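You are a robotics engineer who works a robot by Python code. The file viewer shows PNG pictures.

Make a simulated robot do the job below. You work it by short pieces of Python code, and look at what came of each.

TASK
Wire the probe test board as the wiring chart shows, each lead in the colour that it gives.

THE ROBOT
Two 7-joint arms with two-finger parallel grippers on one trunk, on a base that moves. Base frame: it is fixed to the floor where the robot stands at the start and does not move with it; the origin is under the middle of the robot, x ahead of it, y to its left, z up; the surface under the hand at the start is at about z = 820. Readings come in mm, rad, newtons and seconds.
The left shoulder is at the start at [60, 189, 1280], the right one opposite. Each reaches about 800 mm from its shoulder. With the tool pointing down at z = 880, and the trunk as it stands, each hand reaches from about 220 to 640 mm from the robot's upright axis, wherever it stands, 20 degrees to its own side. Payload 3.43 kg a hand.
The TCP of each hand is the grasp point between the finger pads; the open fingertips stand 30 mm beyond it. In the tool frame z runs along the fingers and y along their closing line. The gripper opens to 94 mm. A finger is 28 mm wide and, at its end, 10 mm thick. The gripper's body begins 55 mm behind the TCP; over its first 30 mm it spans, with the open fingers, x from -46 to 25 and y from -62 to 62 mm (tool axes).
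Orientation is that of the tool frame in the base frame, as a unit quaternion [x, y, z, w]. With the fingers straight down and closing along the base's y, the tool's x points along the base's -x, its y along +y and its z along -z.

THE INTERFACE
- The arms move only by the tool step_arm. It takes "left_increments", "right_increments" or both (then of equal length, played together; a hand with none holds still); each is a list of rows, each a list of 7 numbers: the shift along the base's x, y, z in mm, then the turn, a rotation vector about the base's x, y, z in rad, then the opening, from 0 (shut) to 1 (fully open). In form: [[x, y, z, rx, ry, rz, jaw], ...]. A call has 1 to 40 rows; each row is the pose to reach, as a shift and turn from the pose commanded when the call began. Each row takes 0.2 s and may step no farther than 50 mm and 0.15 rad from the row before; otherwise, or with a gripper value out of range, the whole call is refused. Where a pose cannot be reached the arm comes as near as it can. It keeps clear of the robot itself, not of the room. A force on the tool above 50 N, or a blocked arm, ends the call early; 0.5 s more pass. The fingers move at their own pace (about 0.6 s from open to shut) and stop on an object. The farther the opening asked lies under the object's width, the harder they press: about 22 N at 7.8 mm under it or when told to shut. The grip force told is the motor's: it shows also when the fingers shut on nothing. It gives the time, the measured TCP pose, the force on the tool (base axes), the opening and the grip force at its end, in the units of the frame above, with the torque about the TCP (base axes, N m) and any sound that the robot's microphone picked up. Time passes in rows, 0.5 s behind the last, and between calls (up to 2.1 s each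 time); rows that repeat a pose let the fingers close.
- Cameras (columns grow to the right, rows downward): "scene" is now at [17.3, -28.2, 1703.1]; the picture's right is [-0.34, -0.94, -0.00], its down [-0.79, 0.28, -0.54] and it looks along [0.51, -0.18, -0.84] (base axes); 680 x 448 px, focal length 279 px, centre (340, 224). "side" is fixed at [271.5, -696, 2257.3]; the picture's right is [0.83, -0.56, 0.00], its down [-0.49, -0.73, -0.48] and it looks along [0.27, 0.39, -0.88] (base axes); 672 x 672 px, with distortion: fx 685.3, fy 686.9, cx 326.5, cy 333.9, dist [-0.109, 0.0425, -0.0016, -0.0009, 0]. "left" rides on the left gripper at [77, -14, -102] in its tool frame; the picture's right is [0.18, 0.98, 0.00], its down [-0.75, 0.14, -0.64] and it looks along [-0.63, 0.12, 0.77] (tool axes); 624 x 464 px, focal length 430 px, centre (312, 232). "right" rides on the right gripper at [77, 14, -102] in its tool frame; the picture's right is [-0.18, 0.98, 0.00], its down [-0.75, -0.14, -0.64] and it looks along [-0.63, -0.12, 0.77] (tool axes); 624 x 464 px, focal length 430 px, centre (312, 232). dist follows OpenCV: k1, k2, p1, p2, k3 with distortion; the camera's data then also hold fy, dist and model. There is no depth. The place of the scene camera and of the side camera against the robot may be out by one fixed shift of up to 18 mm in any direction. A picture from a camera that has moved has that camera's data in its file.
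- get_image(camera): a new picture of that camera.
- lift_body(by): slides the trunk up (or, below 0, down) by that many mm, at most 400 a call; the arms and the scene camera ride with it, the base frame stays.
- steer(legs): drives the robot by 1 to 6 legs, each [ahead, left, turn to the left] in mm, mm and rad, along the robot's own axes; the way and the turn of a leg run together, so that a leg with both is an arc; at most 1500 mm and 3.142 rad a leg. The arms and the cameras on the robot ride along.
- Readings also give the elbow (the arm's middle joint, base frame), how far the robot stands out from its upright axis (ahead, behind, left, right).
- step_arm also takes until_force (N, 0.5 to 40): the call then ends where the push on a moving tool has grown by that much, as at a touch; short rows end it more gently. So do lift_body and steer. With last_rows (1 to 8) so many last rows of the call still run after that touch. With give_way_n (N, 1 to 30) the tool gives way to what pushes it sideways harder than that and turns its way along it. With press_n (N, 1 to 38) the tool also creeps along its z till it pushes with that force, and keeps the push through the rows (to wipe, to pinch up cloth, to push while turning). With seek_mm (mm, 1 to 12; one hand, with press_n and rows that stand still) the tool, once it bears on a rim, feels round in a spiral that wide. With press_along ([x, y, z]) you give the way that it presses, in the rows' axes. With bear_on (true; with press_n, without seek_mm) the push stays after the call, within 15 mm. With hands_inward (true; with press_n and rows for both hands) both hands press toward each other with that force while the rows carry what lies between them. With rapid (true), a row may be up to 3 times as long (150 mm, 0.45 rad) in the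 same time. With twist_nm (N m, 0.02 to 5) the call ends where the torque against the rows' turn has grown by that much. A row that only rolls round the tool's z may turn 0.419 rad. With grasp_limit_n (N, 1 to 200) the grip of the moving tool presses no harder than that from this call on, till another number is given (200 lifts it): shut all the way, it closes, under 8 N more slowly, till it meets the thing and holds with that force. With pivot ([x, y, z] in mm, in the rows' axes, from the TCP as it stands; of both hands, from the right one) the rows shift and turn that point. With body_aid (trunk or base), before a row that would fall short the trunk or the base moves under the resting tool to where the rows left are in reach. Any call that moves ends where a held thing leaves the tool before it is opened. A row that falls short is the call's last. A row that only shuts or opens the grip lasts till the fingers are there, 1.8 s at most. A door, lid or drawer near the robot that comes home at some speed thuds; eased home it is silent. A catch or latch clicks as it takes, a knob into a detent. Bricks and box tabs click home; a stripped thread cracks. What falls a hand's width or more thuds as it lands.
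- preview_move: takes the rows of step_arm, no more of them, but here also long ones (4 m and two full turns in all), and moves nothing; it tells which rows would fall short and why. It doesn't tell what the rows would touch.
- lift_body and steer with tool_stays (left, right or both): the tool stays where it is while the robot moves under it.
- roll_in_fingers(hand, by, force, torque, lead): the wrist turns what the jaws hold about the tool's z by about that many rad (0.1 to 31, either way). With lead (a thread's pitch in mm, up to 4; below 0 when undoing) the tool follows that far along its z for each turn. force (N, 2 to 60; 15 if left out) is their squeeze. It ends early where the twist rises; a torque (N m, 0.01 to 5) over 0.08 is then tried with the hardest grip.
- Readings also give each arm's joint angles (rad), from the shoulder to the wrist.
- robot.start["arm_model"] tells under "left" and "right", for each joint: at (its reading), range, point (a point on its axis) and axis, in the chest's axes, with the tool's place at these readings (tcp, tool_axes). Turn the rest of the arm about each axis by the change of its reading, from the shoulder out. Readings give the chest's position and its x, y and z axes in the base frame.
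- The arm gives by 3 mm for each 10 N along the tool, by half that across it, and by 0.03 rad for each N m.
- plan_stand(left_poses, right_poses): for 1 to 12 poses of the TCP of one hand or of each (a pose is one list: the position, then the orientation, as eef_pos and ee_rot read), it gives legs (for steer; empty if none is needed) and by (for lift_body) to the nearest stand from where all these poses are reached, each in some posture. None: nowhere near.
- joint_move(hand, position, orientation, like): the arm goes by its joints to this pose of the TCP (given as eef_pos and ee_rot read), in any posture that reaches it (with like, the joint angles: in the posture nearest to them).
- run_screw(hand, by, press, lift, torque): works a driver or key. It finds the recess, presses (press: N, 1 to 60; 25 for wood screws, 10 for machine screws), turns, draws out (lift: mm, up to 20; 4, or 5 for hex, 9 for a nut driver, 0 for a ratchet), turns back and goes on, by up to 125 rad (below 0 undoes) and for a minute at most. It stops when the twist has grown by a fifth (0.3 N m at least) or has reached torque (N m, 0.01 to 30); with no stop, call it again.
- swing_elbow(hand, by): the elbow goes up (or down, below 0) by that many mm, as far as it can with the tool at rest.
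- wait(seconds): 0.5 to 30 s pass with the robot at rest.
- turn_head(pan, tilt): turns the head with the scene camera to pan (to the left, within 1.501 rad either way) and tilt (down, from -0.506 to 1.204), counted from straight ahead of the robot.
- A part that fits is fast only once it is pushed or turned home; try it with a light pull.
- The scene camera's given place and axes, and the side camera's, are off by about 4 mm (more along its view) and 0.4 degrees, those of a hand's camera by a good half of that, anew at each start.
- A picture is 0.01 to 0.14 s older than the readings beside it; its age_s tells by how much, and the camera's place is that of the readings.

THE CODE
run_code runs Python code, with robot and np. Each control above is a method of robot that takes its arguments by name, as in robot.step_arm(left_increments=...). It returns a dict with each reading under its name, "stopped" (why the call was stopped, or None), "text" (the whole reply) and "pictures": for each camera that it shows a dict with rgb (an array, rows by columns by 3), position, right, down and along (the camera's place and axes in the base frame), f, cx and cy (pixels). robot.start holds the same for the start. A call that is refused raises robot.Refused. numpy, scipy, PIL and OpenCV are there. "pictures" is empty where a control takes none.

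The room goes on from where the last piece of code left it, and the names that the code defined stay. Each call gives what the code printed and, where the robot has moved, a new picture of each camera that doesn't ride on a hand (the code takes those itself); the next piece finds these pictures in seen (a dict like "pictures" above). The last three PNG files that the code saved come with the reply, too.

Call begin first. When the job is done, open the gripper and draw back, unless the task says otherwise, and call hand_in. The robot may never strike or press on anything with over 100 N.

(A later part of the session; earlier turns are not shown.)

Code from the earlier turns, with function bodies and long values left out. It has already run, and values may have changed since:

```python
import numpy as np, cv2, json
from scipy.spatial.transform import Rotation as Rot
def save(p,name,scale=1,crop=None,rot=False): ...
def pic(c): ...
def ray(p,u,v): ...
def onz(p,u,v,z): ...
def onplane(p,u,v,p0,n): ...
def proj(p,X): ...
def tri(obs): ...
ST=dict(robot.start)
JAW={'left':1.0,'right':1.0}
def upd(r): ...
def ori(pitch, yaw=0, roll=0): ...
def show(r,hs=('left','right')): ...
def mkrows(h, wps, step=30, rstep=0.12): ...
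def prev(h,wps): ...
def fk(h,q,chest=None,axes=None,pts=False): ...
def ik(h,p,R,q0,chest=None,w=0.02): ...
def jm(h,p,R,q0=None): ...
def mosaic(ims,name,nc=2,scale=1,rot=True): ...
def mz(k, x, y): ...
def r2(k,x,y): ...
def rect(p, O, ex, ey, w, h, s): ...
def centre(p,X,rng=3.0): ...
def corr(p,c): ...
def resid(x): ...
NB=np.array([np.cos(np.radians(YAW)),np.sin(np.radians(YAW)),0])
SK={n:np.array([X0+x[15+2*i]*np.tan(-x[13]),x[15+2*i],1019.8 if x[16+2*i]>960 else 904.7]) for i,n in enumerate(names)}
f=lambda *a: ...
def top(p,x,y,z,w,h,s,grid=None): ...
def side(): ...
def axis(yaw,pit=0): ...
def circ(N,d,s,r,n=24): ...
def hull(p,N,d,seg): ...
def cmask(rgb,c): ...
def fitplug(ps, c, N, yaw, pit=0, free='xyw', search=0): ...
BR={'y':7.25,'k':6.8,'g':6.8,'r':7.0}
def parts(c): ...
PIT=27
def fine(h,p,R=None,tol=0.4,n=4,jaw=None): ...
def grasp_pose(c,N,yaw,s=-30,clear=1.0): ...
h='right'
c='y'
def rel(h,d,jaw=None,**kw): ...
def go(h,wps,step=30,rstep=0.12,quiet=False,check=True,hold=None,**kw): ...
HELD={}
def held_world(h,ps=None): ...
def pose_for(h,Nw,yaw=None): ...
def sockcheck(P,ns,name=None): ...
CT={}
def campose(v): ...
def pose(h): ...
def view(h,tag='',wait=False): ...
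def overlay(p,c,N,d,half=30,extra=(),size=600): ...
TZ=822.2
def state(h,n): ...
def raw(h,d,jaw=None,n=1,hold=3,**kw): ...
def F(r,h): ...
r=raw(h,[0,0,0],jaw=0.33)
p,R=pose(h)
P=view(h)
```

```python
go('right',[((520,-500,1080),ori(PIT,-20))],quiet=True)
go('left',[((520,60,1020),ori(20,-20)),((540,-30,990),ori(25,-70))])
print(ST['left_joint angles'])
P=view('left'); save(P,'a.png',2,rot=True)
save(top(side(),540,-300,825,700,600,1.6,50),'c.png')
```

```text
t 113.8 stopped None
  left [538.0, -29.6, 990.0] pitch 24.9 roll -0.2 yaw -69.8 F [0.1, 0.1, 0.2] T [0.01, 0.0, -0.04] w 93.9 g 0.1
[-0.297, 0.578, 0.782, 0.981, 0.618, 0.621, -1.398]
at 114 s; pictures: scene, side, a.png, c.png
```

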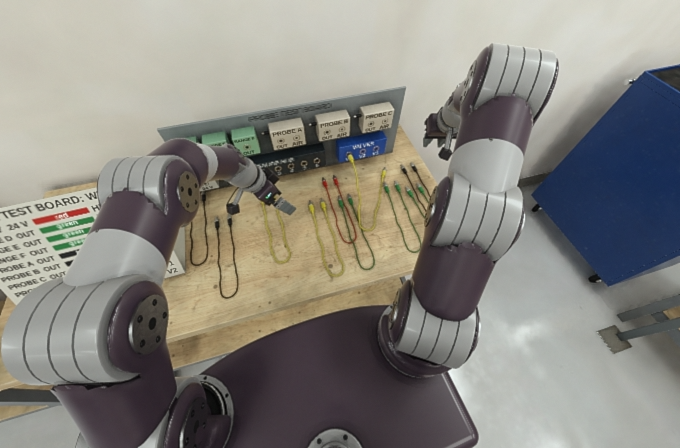

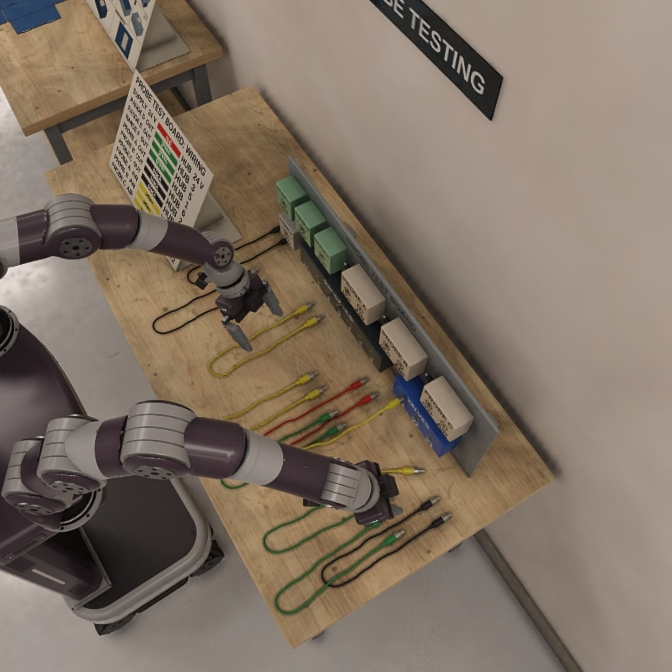

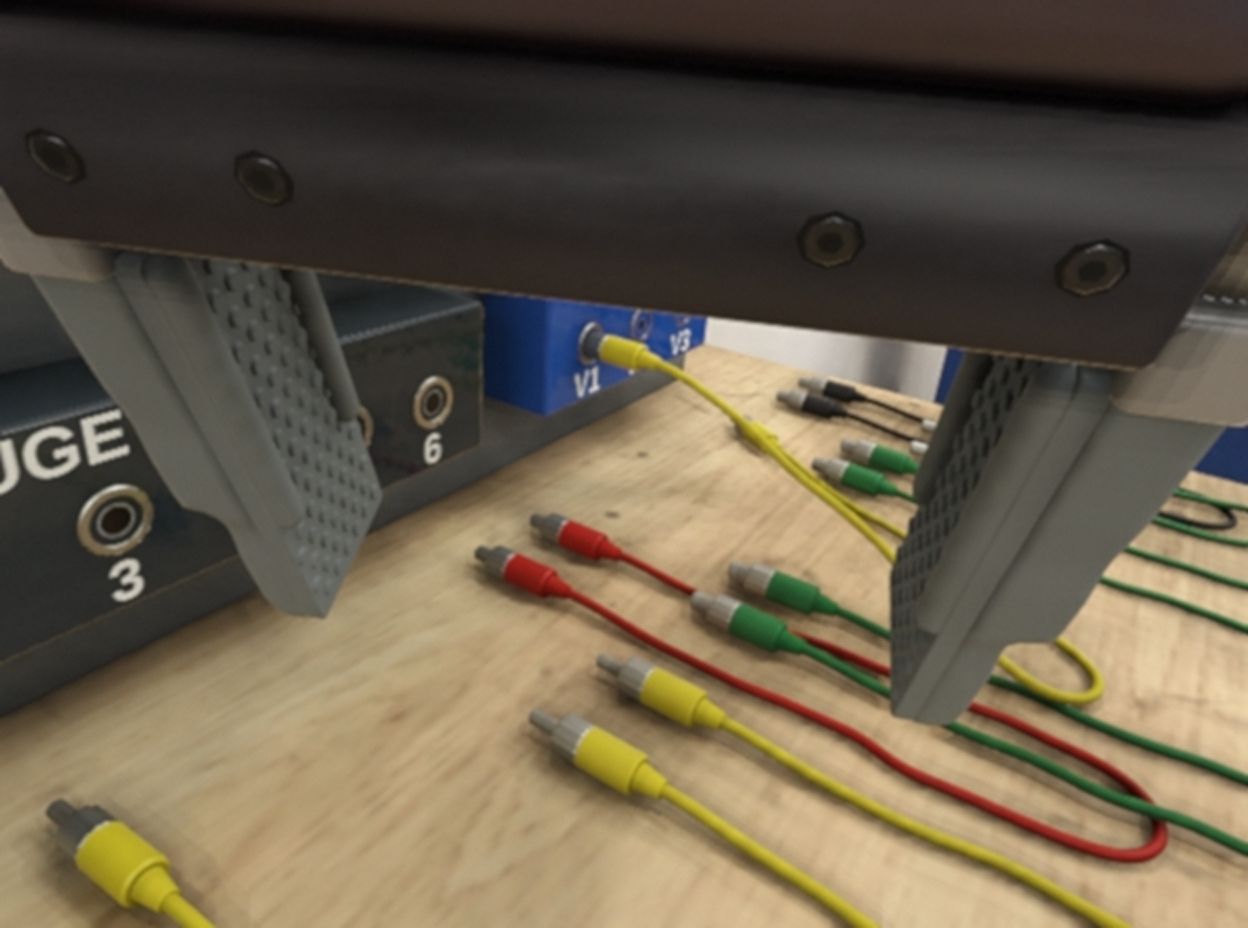

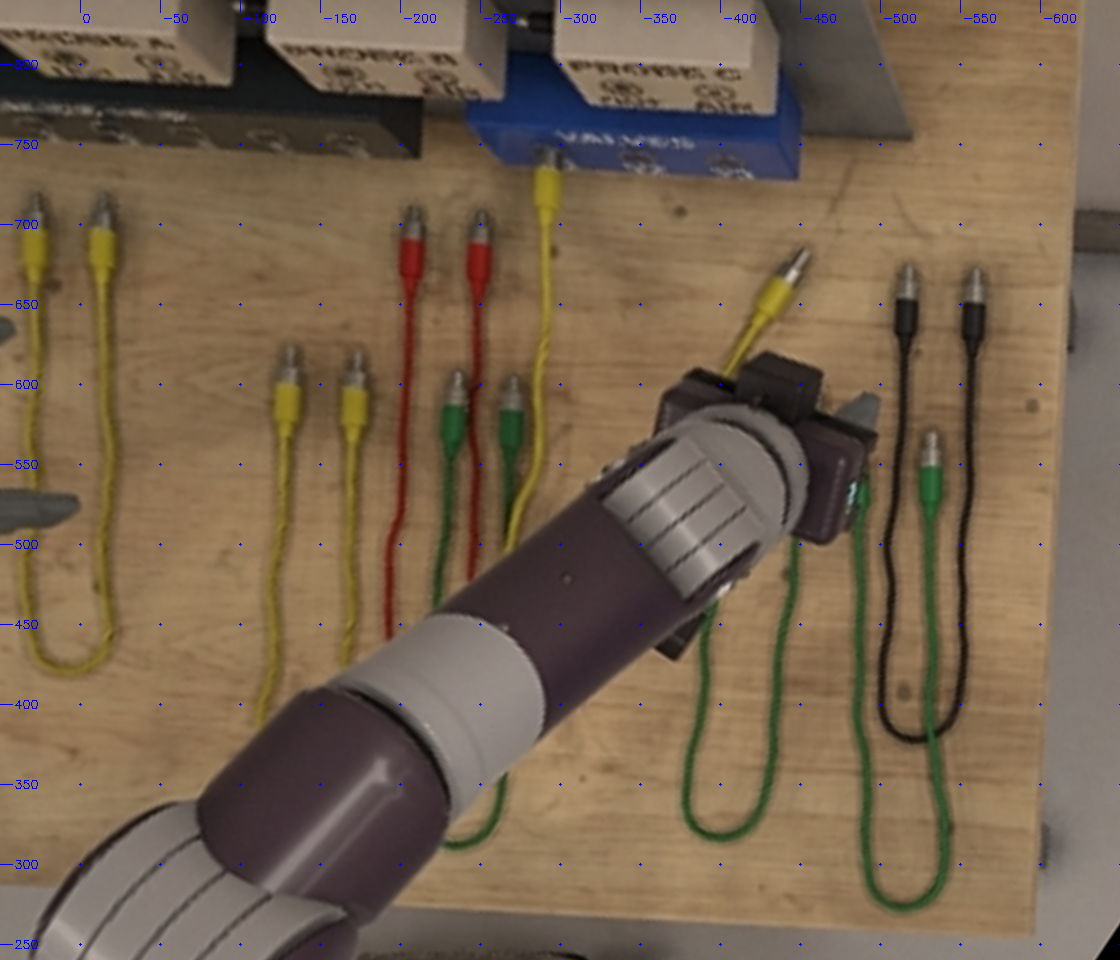

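```python
go('left',[((480,130,1080),ori(20,0))],quiet=True)
go('right',[((500,-250,1100),ori(20,0))],quiet=True)
HS=[]
for pan,tilt in[(0,1.2),(-1.0,1.2),(1.0,1.2)]:
    upd(robot.turn_head(pan=pan,tilt=tilt)); HS.append(pic('scene'))
save(HS[0],'a.png',1.6);save(HS[1],'b.png',1.6);save(HS[2],'c.png',1.6)
upd(robot.turn_head(pan=0,tilt=0.95));
```

```text
at 126 s; pictures: scene, side, a.png, b.png, c.png
```

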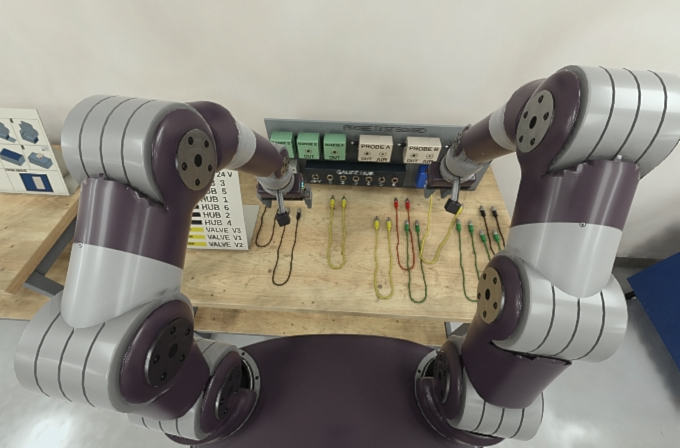

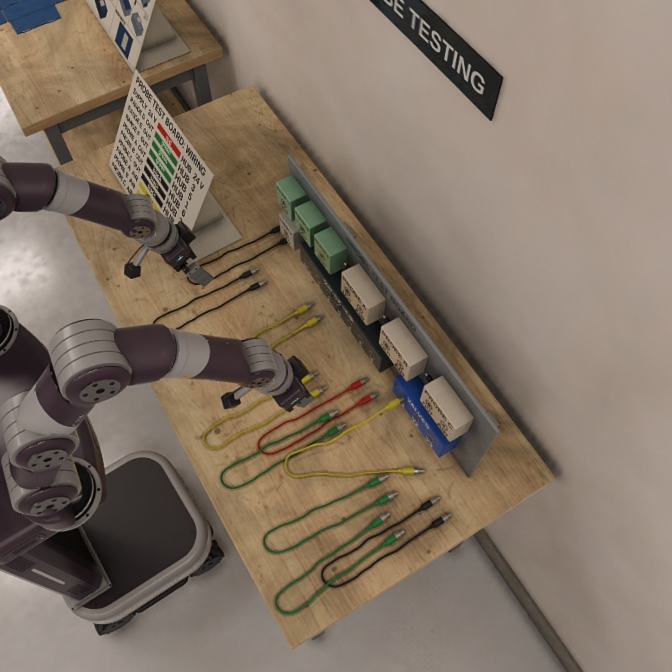

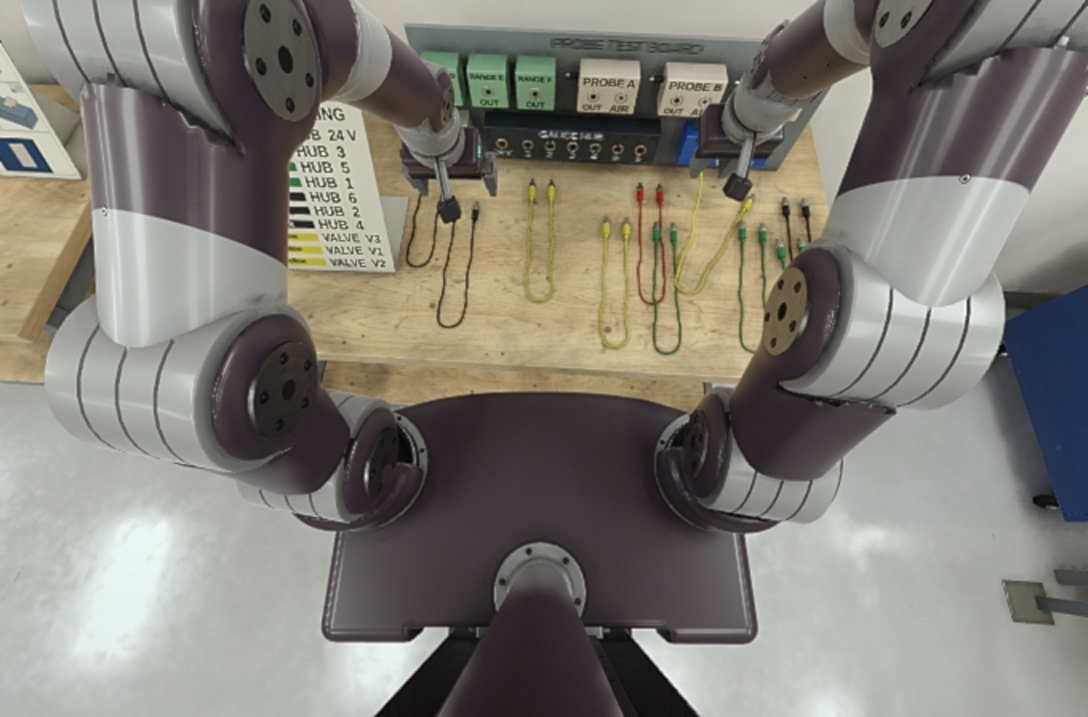

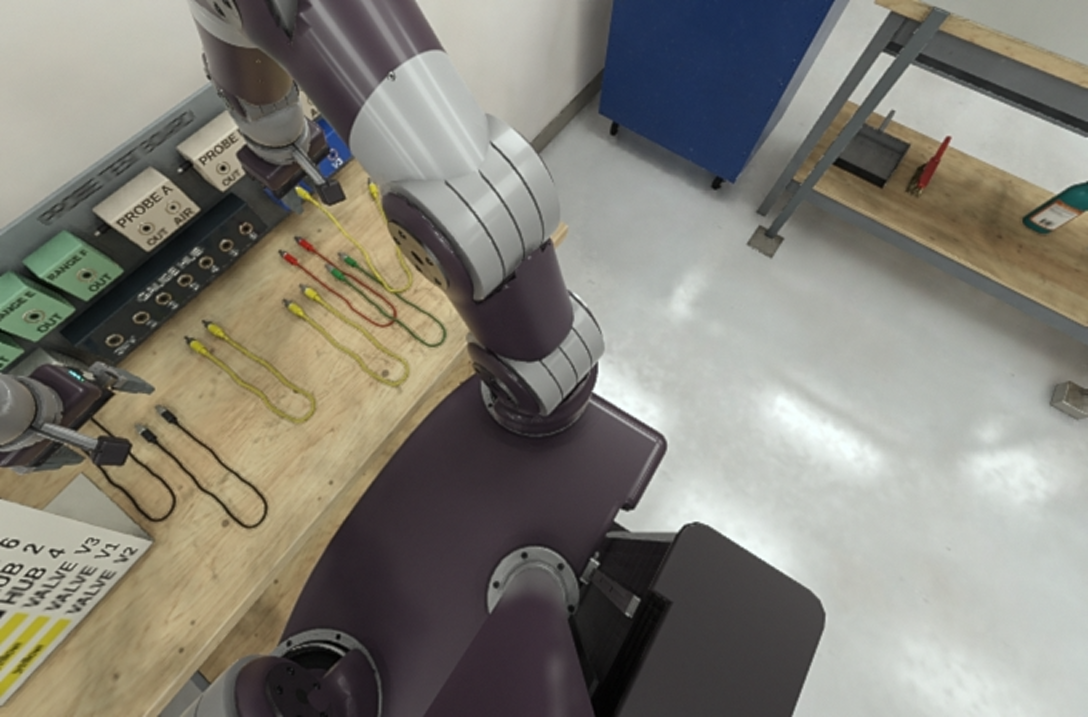

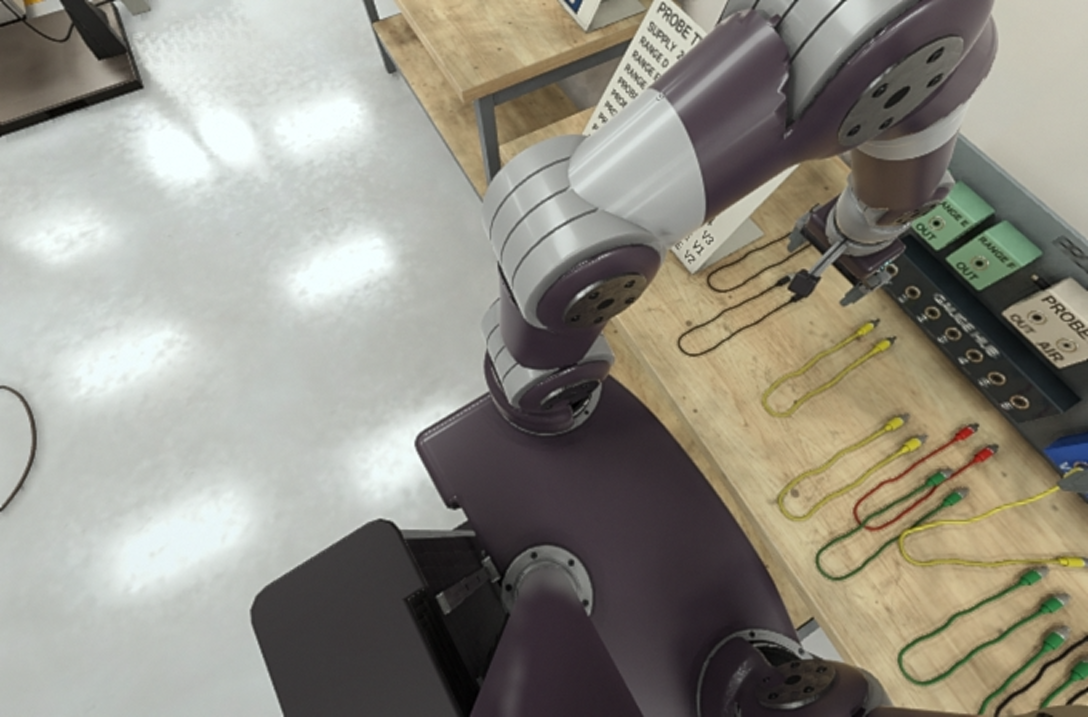

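```python
P=side()
for z in(0,100,200,300): print(z,'base front',onz(P,212,535,z),onz(P,168,462,z),'rear',onz(P,78,612,z))
print('feet',onz(P,318,636,0),onz(P,455,548,0),'wheels',onz(P,208,562,50),onz(P,110,626,50))
print('table corners',onz(P,296,647,822),onz(P,48,172,822),onz(P,252,87,822),'chart',onz(P,177,269,822),onz(P,109,164,822))
for z in(150,250,350): print('shelf',z,onz(HS[0],550/1.6,393/1.6,z),onz(HS[0],705/1.6,384/1.6,z),onz(HS[2],487/1.6,200/1.6,z))
save(P,'a.png',4,(60,430,360,672))
```

```text
0 base front [221.369 -97.536   0.   ] [219.126 201.072   0.   ] rear [-254.32   -75.394    0.   ]
100 base front [ 223.3   -124.444  100.   ] [221.158 160.87  100.   ] rear [-231.212 -103.288  100.   ]
200 base front [ 225.232 -151.353  200.   ] [223.189 120.669 200.   ] rear [-208.105 -131.182  200.   ]
300 base front [ 227.163 -178.261  300.   ] [225.22   80.467 300.   ] rear [-184.997 -159.077  300.   ]
feet [ 335.949 -547.188    0.   ] [ 850.116 -574.324    0.   ] wheels [ 169.451 -177.295   50.   ] [-177.287 -179.815   50.   ]
table corners [ 263.421 -596.918  822.   ] [341.372 795.942 822.   ] [981.255 757.69  822.   ] chart [489.666 302.433 822.   ] [495.887 722.63  822.   ]
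shelf 150 [445.978 -20.279 150.   ] [ 478.494 -553.85   150.   ] [ 462.006 1241.374  150.   ]
shelf 250 [415.943 -18.931 250.   ] [ 446.243 -516.128  250.   ] [ 428.909 1160.32   250.   ]
shelf 350 [385.909 -17.582 350.   ] [ 413.992 -478.405  350.   ] [ 395.811 1079.267  350.   ]
at 126 s; pictures: a.png
```

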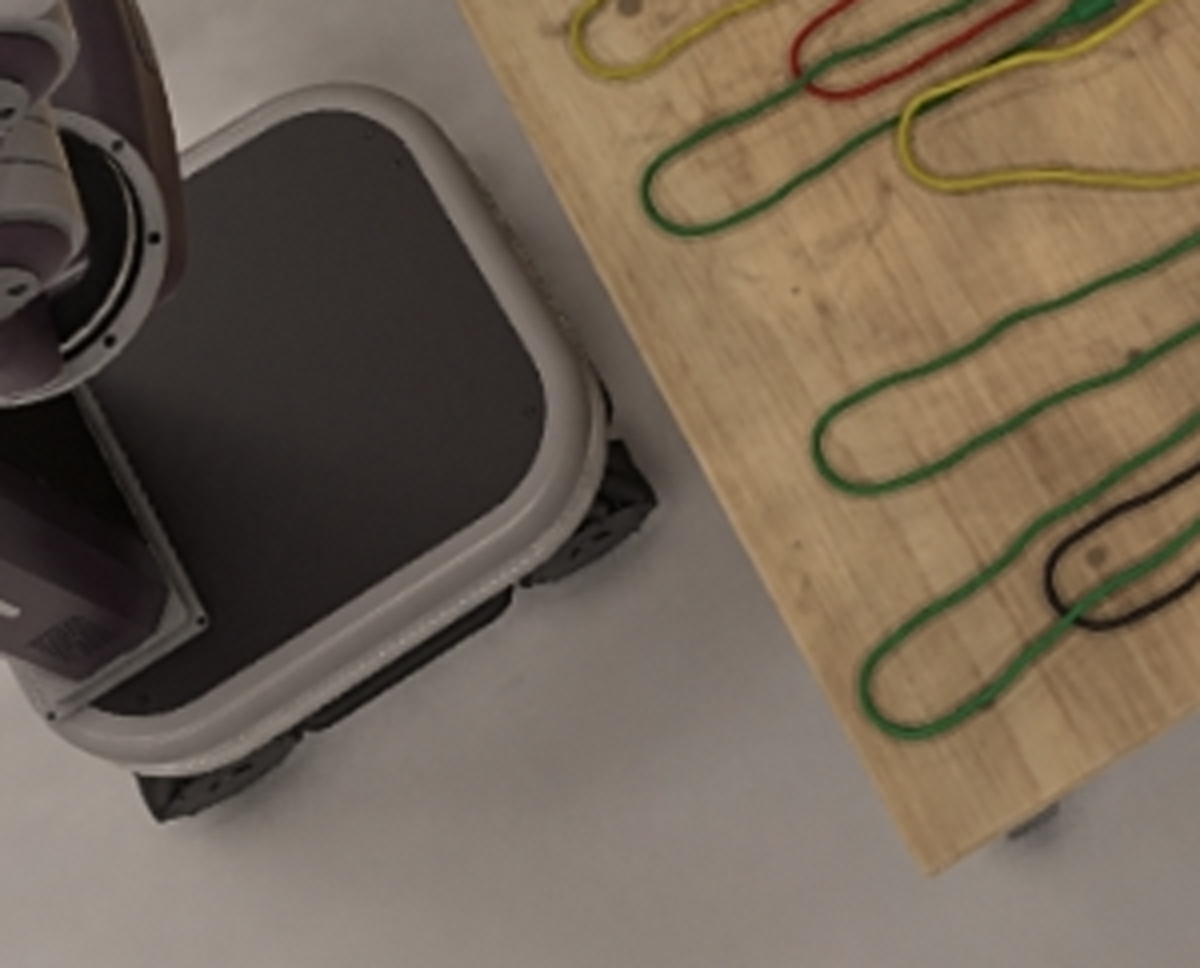

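```python
LOW=32.5
def jaws(h,j): 
    return raw(h,[0,0,0],jaw=j,hold=2)
def hover(h,c,N,yaw,via=(),jaw=0.34,up=28,search=0,name='a.png',pit=None):
    global PIT
    N=np.array([N[0],N[1],TZ+BR[c]]); p,R=grasp_pose(c,N,yaw,s=-31.5)
    go(h,list(via)+[(p+[0,0,up]-axis(yaw)*8,R,jaw)],quiet=True)
    P=view(h); N,yaw,_,sc_=fitplug(P,c,N,yaw,search=search); N=N+axis(yaw)*0.9
    print(h,'plug',N.round(1),'yaw %.1f score %.0f'%(yaw,sc_),ST[h+'_joint angles'])
    save(np.hstack([cv2.resize(P['rgb'][::-1,::-1],(807,600),interpolation=cv2.INTER_CUBIC),overlay(P,c,N,axis(yaw),half=40)]),name)
    return N,yaw
def grab(h,c,N,yaw,name='b.png',lift=35,zmax=857.0):
    p,R=grasp_pose(c,N,yaw,s=-31.5)
    go(h,[(p+[0,0,16],R)],step=12,quiet=True)
    fine(h,p+[0,0,4],R,tol=1.0,n=2)
    r=go(h,[(p+[0,0,-6],R)],step=1.5,until_force=2.5,quiet=True,check=False,hold=0) if False else raw(h,[0,0,-10],n=7,hold=0,until_force=2.5)
    upd(robot.wait(seconds=0.5)); P0=view(h); z=P0['pose'][0][2]
    print('touch z %.1f'%z,'stopped' if r['stopped'] else 'NO TOUCH',ST[h+'_ft_force'])
    if z>zmax: 
        save(P0,name,2,rot=True); raise RuntimeError('touched too high')
    raw(h,[0,0,0.5],hold=1)
    r=jaws(h,0); P1=view(h); p1,R1=P1['pose']
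    d=R1.apply([-1,0,0]); d[2]=0; d/=np.linalg.norm(d)
    fw=(N-p1)@d
    Nt=R1.inv().apply(d*fw+[0,0,TZ+BR[c]-p1[2]]); Nt[1]=0
    dt=R1.inv().apply(d); dt[1]=0; dt/=np.linalg.norm(dt)
    HELD[h]=dict(c=c,N=Nt,d=dt); print('width',r[h+'_gripper_width'],'fw %.1f down %.1f'%(fw,p1[2]-TZ-BR[c]))
    raw(h,[0,0,lift],n=3); P2=view(h)
    save(np.hstack([overlay(P1,c,*held_world(h,P1['pose'])),overlay(P2,c,*held_world(h,P2['pose']))]),name)
N,yw=hover('left','y',(702,26),-1,via=[((600,30,980),ori(PIT,0))])
```

```text
left plug [703.7  26.1 829.7] yaw -1.8 score 234 [-0.304, 1.223, 0.389, 0.684, -0.328, 0.41, 0.555]
at 129 s; pictures: scene, side, a.png
```

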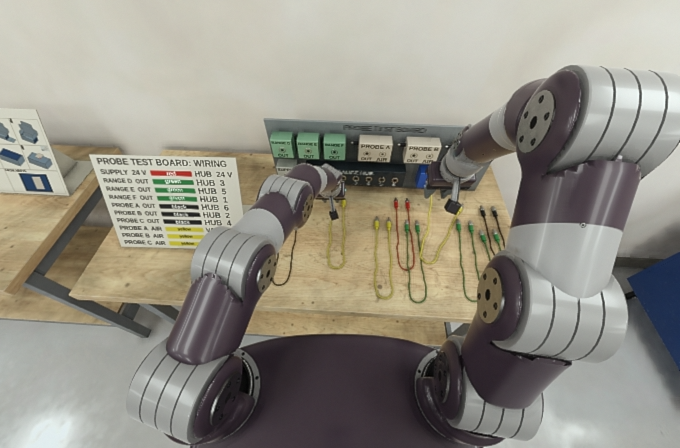

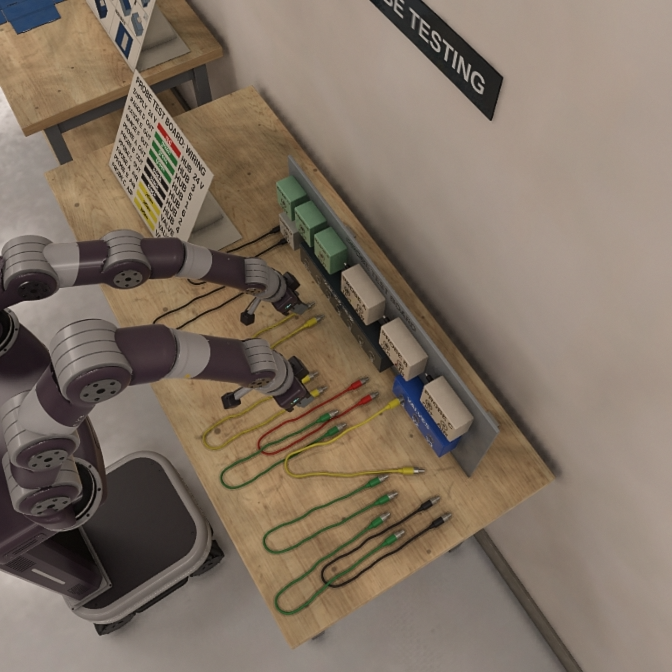

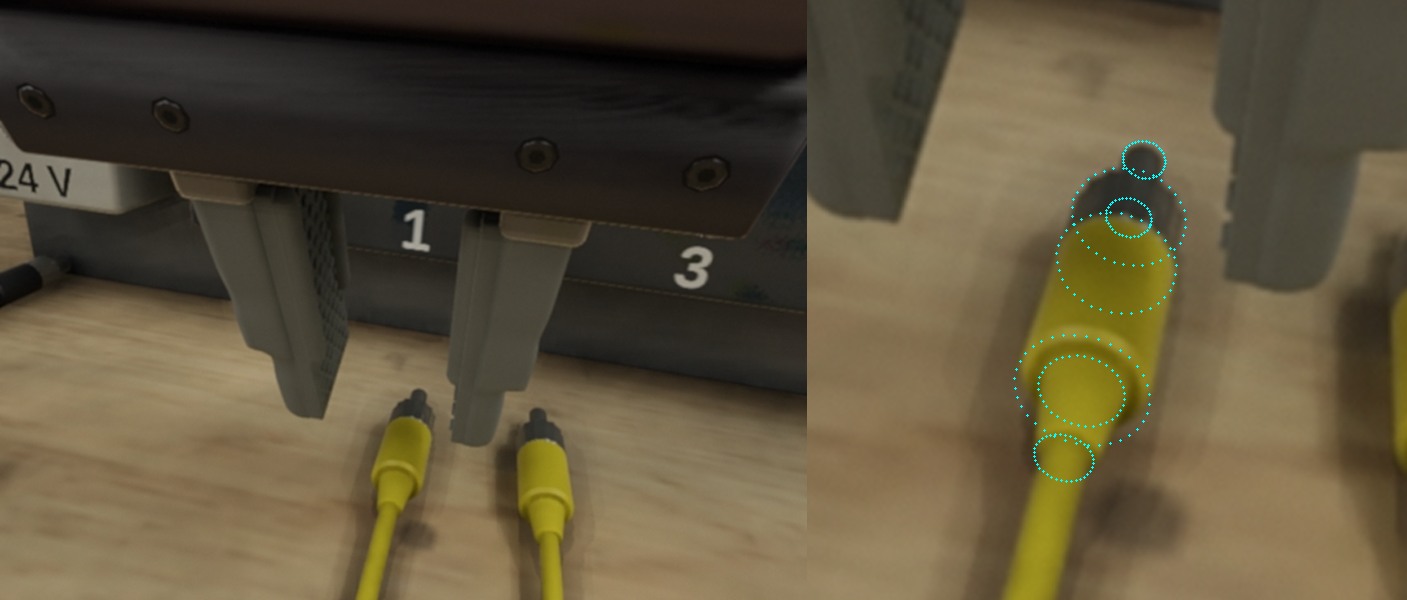

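```python
grab('left','y',N,yw)
def held_to(h,Nw,yaw,**kw):
    p,R=pose_for(h,np.array(Nw,float),yaw); return (p,R)
go('left',[held_to('left',(690,90,880),12),held_to('left',(660,165,900),28)],step=15)
P=side(); save(top(P,560,0,825,600,500,2,50),'c.png')
```

```text
touch z 853.7 stopped [-0.1, 1.0, 0.2]
width 13.4 fw 33.1 down 23.5
t 141.2 stopped None
  left [629.3, 148.5, 924.3] pitch 27.2 roll 0.1 yaw 28.2 F [-0.6, 0.8, -0.2] T [-0.04, 0.0, 0.02] w 13.4 g 21.9
at 141 s; pictures: scene, side, b.png, c.png
```

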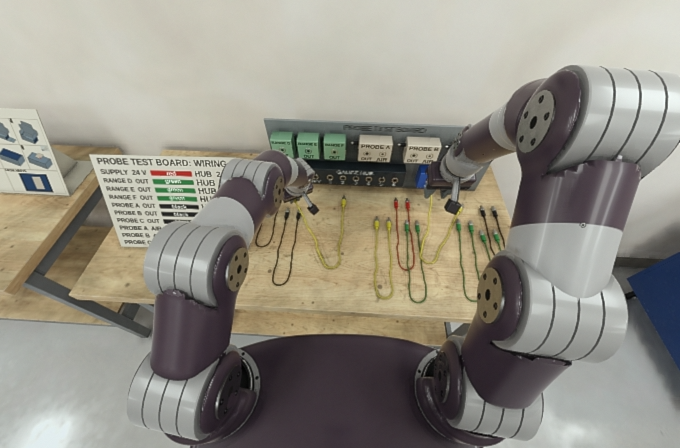

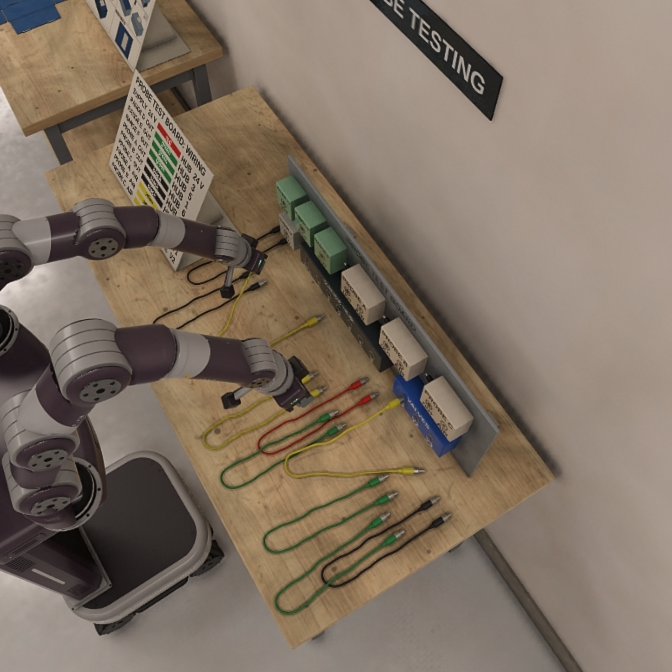

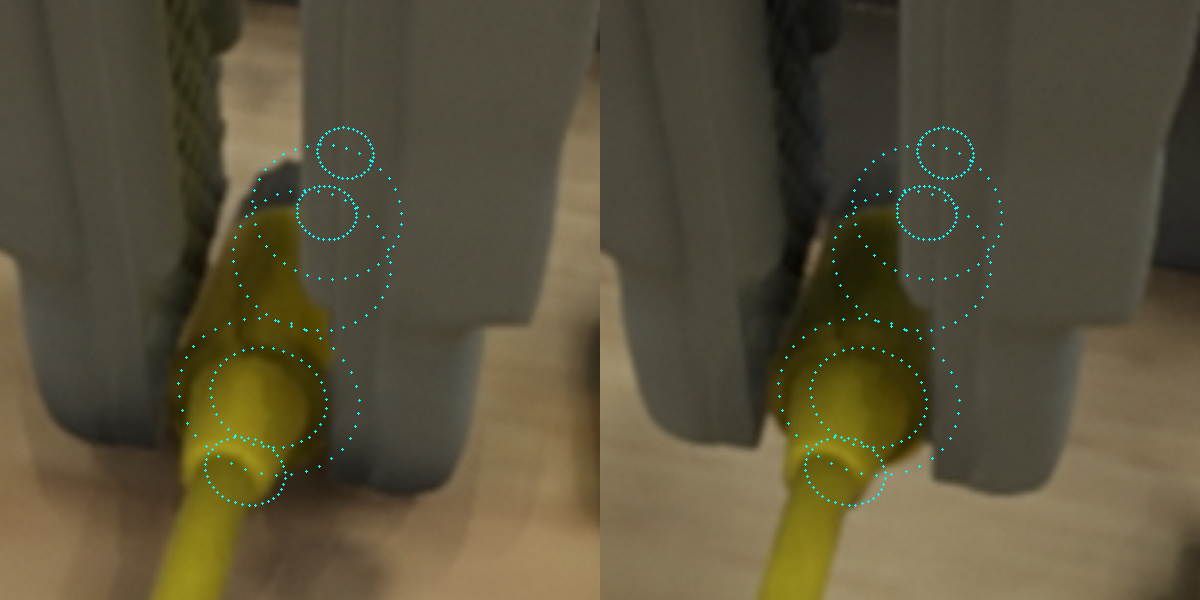

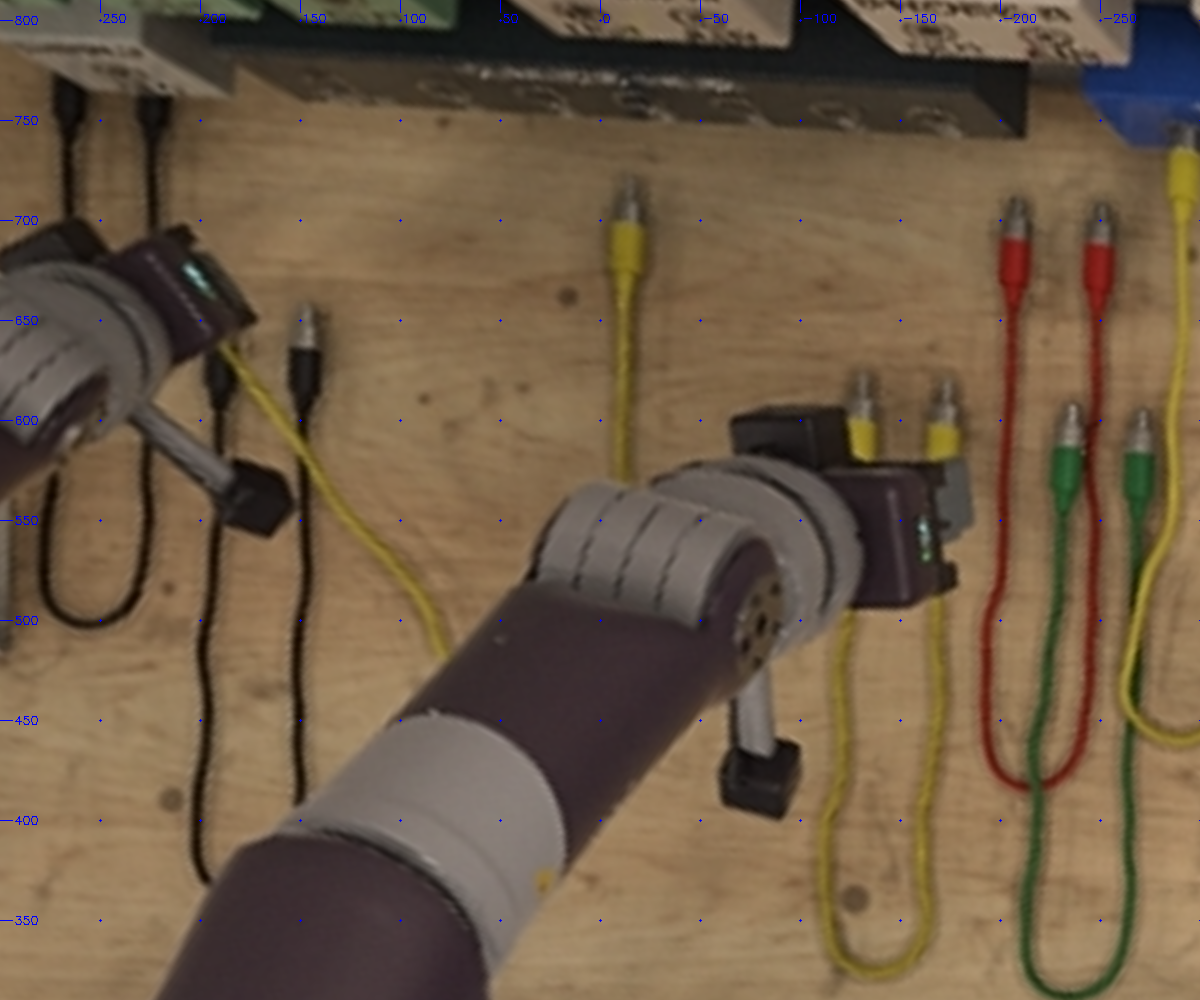

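```python
CT['left'][0][1]=-15.6
go('left',[held_to('left',(650,175,900),12)],step=15)
N,yw=hover('right','y',(702,-16),-2,via=[((600,-60,980),ori(PIT,0))])
grab('right','y',N,yw)
```

```text
t 142.5 stopped None
  left [618.3, 167.5, 923.4] pitch 27.0 roll -0.1 yaw 12.1 F [0.1, 0.2, -0.4] T [-0.02, -0.01, -0.01] w 13.4 g 21.9
right plug [701.7 -16.2 829.7] yaw -6.6 score 234 [-0.339, 1.318, 0.164, 0.838, -0.428, 0.414, 0.731]
touch z 854.3 stopped [0.5, -0.7, 1.0]
width 13.3 fw 31.4 down 24.6
at 156 s; pictures: scene, side, a.png, b.png
```

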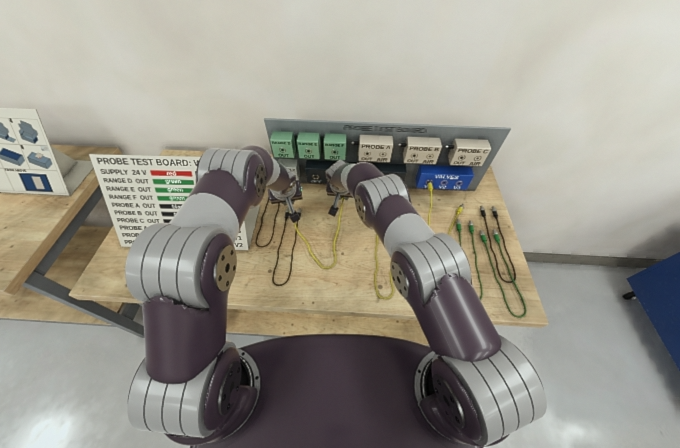

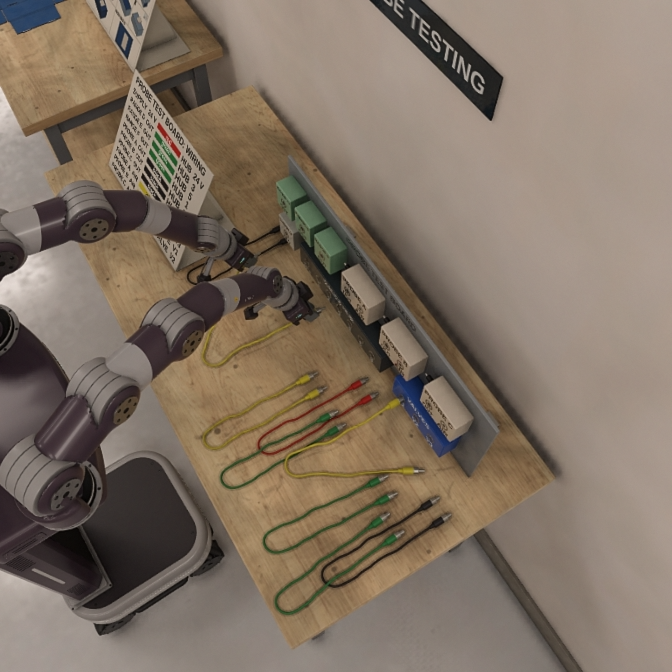

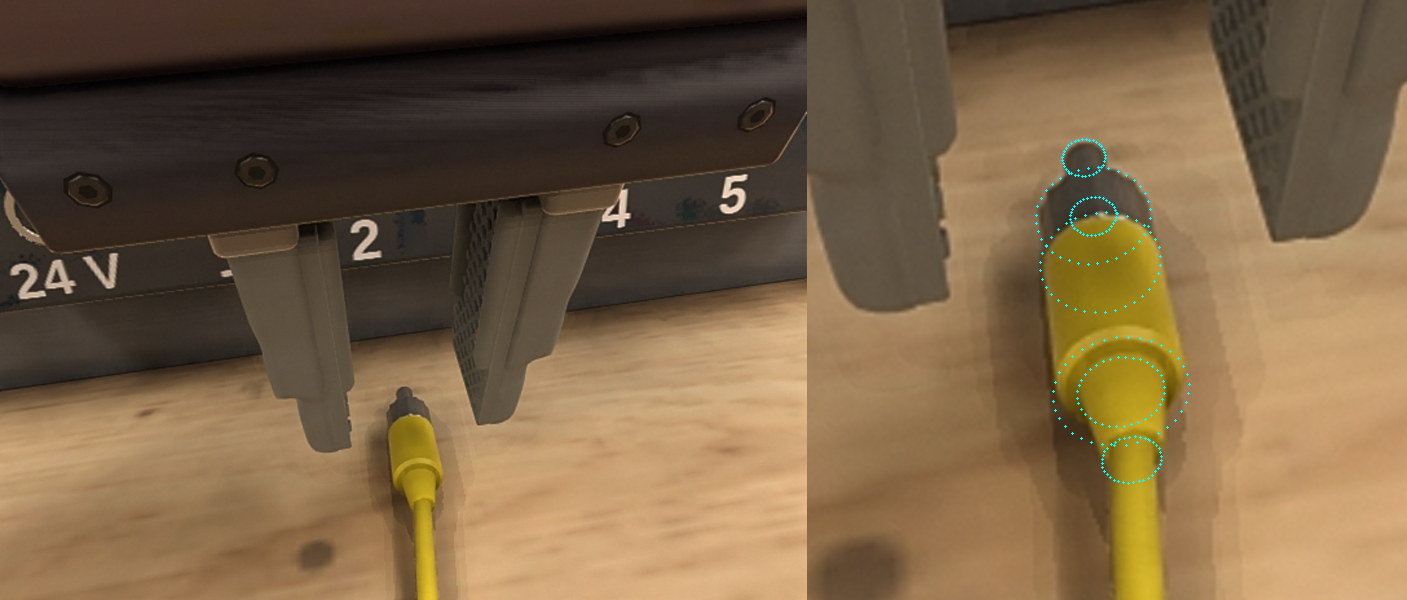

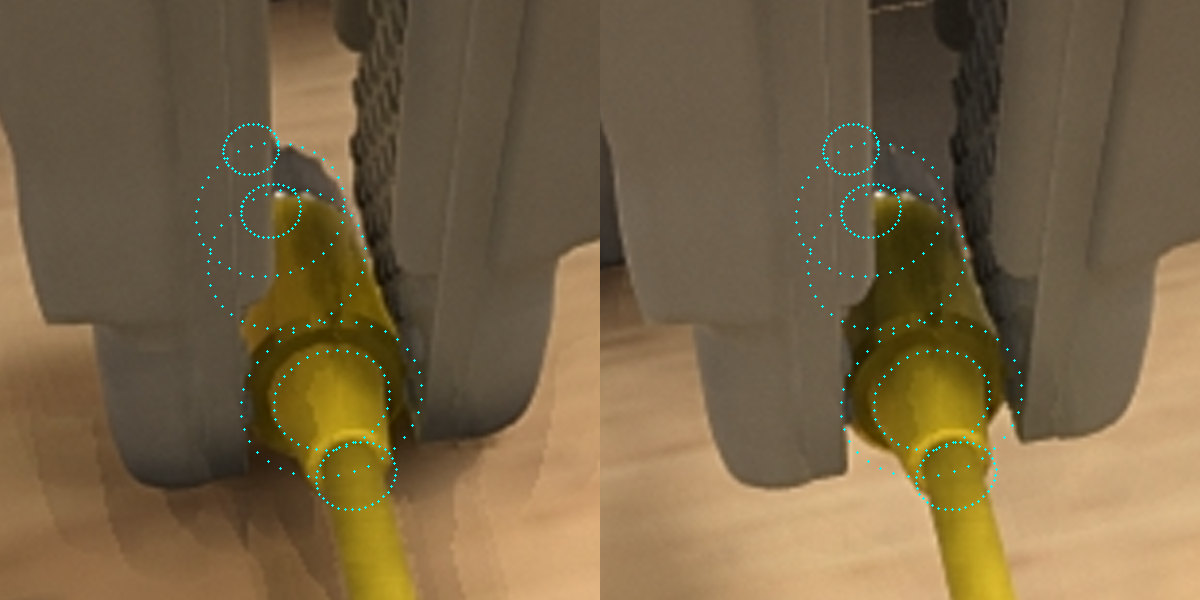

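```python
BR.update(y=7.2,k=6.9,g=6.9,r=7.0)
def go2(wl,wr,step=25,rstep=0.1,check=True,hold=3):
    # equal numbers of waypoints for both hands
    rows={'left':[],'right':[]}; P0={h:pose(h) for h in rows}; cur=dict(P0)
    for a,b in zip(wl,wr):
        tg={'left':a or cur['left'],'right':b or cur['right']}
        n=max(1,max(int(np.ceil(max(np.linalg.norm(tg[h][0]-cur[h][0])/step,(tg[h][1]*cur[h][1].inv()).magnitude()/rstep))) for h in rows))
        for h in rows:
            dr=(tg[h][1]*cur[h][1].inv()).as_rotvec()
            for i in range(1,n+1):
                s=i/n; rows[h].append([float(x) for x in list(cur[h][0]+(tg[h][0]-cur[h][0])*s-P0[h][0])+list((Rot.from_rotvec(dr*s)*cur[h][1]*P0[h][1].inv()).as_rotvec())+[JAW[h]]])
        cur=tg
    for h in rows: 
        assert len(rows[h])<=40; rows[h]+=[rows[h][-1]]*min(hold,40-len(rows[h]))
    kw=dict(left_increments=rows['left'],right_increments=rows['right'])
    if check:
        t=robot.preview_move(**kw)['text']
        if 'every row is in reach' not in t: raise RuntimeError(t)
    r=upd(robot.step_arm(**kw)); show(r); print('  ',r['left_joint angles'],r['right_joint angles'],r.get('heard','')); return r
HL=lambda N,y:held_to('left',N,y)
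HR=lambda N,y:held_to('right',N,y)
go2([HL((645,160,950),10),HL((625,130,1070),5)],[HR((670,-30,950),-8),HR((625,-70,1070),-8)])
save(pic('side'),'a.png',3,(120,180,400,440))
```

```text
t 159.0 stopped None
  left [592.9, 125.5, 1094.3] pitch 27.1 roll 0.1 yaw 5.0 F [0.4, -0.4, 0.3] T [0.03, 0.03, 0.02] w 13.3 g 21.8
  right [594.5, -67.2, 1094.5] pitch 27.1 roll 0.2 yaw -7.6 F [0.2, 0.4, -0.3] T [-0.03, -0.01, 0.0] w 13.3 g 21.9
   [-0.161, 0.407, 0.522, 1.325, -0.269, 0.442, 0.463] [-0.298, 0.555, 0.295, 1.4, -0.414, 0.49, 0.763]
at 159 s; pictures: scene, side, a.png
```

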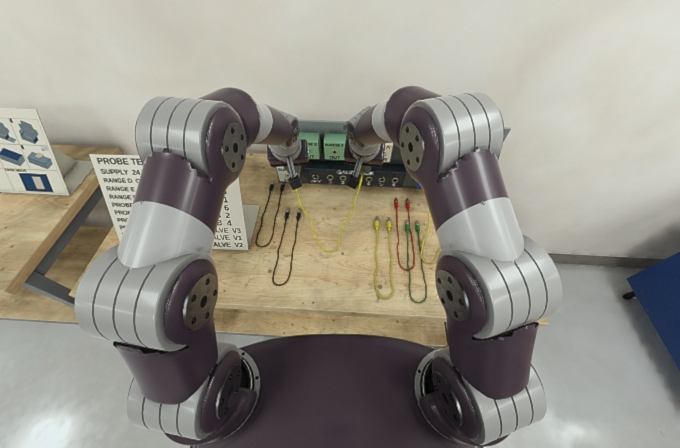

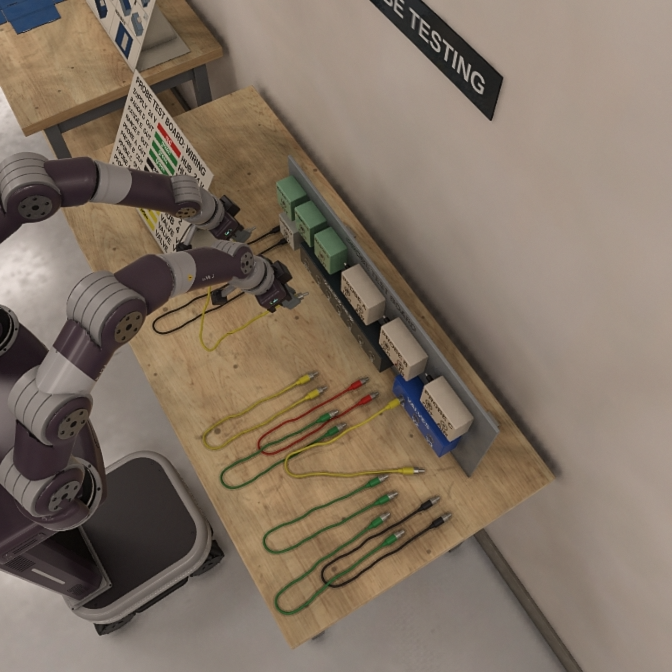

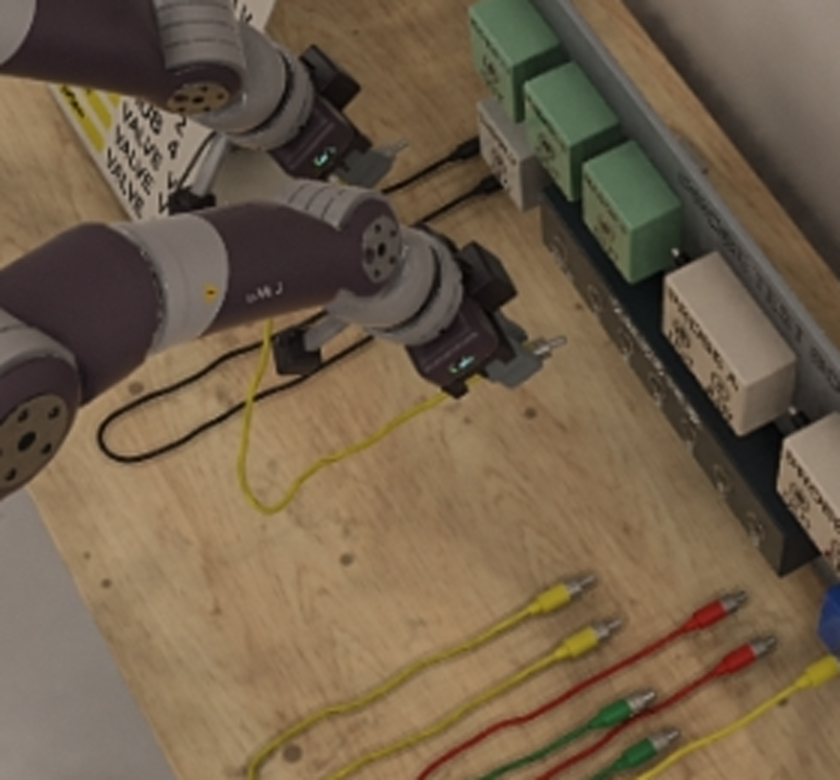

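```python
print(tri([(side(),210,350),(pic('scene'),325,253)]))
def base(): return np.array(ST['robot x, y, heading'])
def drive(x,y):
    b=base(); d=np.array([x-b[0],y-b[1]]); c_,s_=np.cos(b[2]),np.sin(b[2])
    r=upd(robot.steer(legs=[[float(c_*d[0]+s_*d[1]),float(-s_*d[0]+c_*d[1]),float(-b[2])]])); print('base',r['robot x, y, heading'],r['stopped'],r.get('heard','')); return r
drive(-190,0); r=drive(-190,440); show(r)
save(top(side(),450,450,825,800,500,1.5,50),'a.png')
```

```text
(array([448.746,  38.753, 875.492]), [array([ 1.2, -5.4]), array([2.5, 3.1])])
base [-190.4, -0.6, -0.007] None 
base [-193.5, 441.0, 0.003] None 
t 165.1 stopped None
  left [395.8, 569.4, 1093.9] pitch 27.1 roll 0.3 yaw 5.3 F [0.0, -0.7, -0.1] T [0.0, -0.04, -0.01] w 13.4 g 22.0
  right [398.6, 375.9, 1094.7] pitch 27.1 roll 0.3 yaw -7.6 F [0.2, 0.0, -0.1] T [-0.03, 0.03, -0.01] w 13.3 g 21.7
at 165 s; pictures: scene, side, a.png
```

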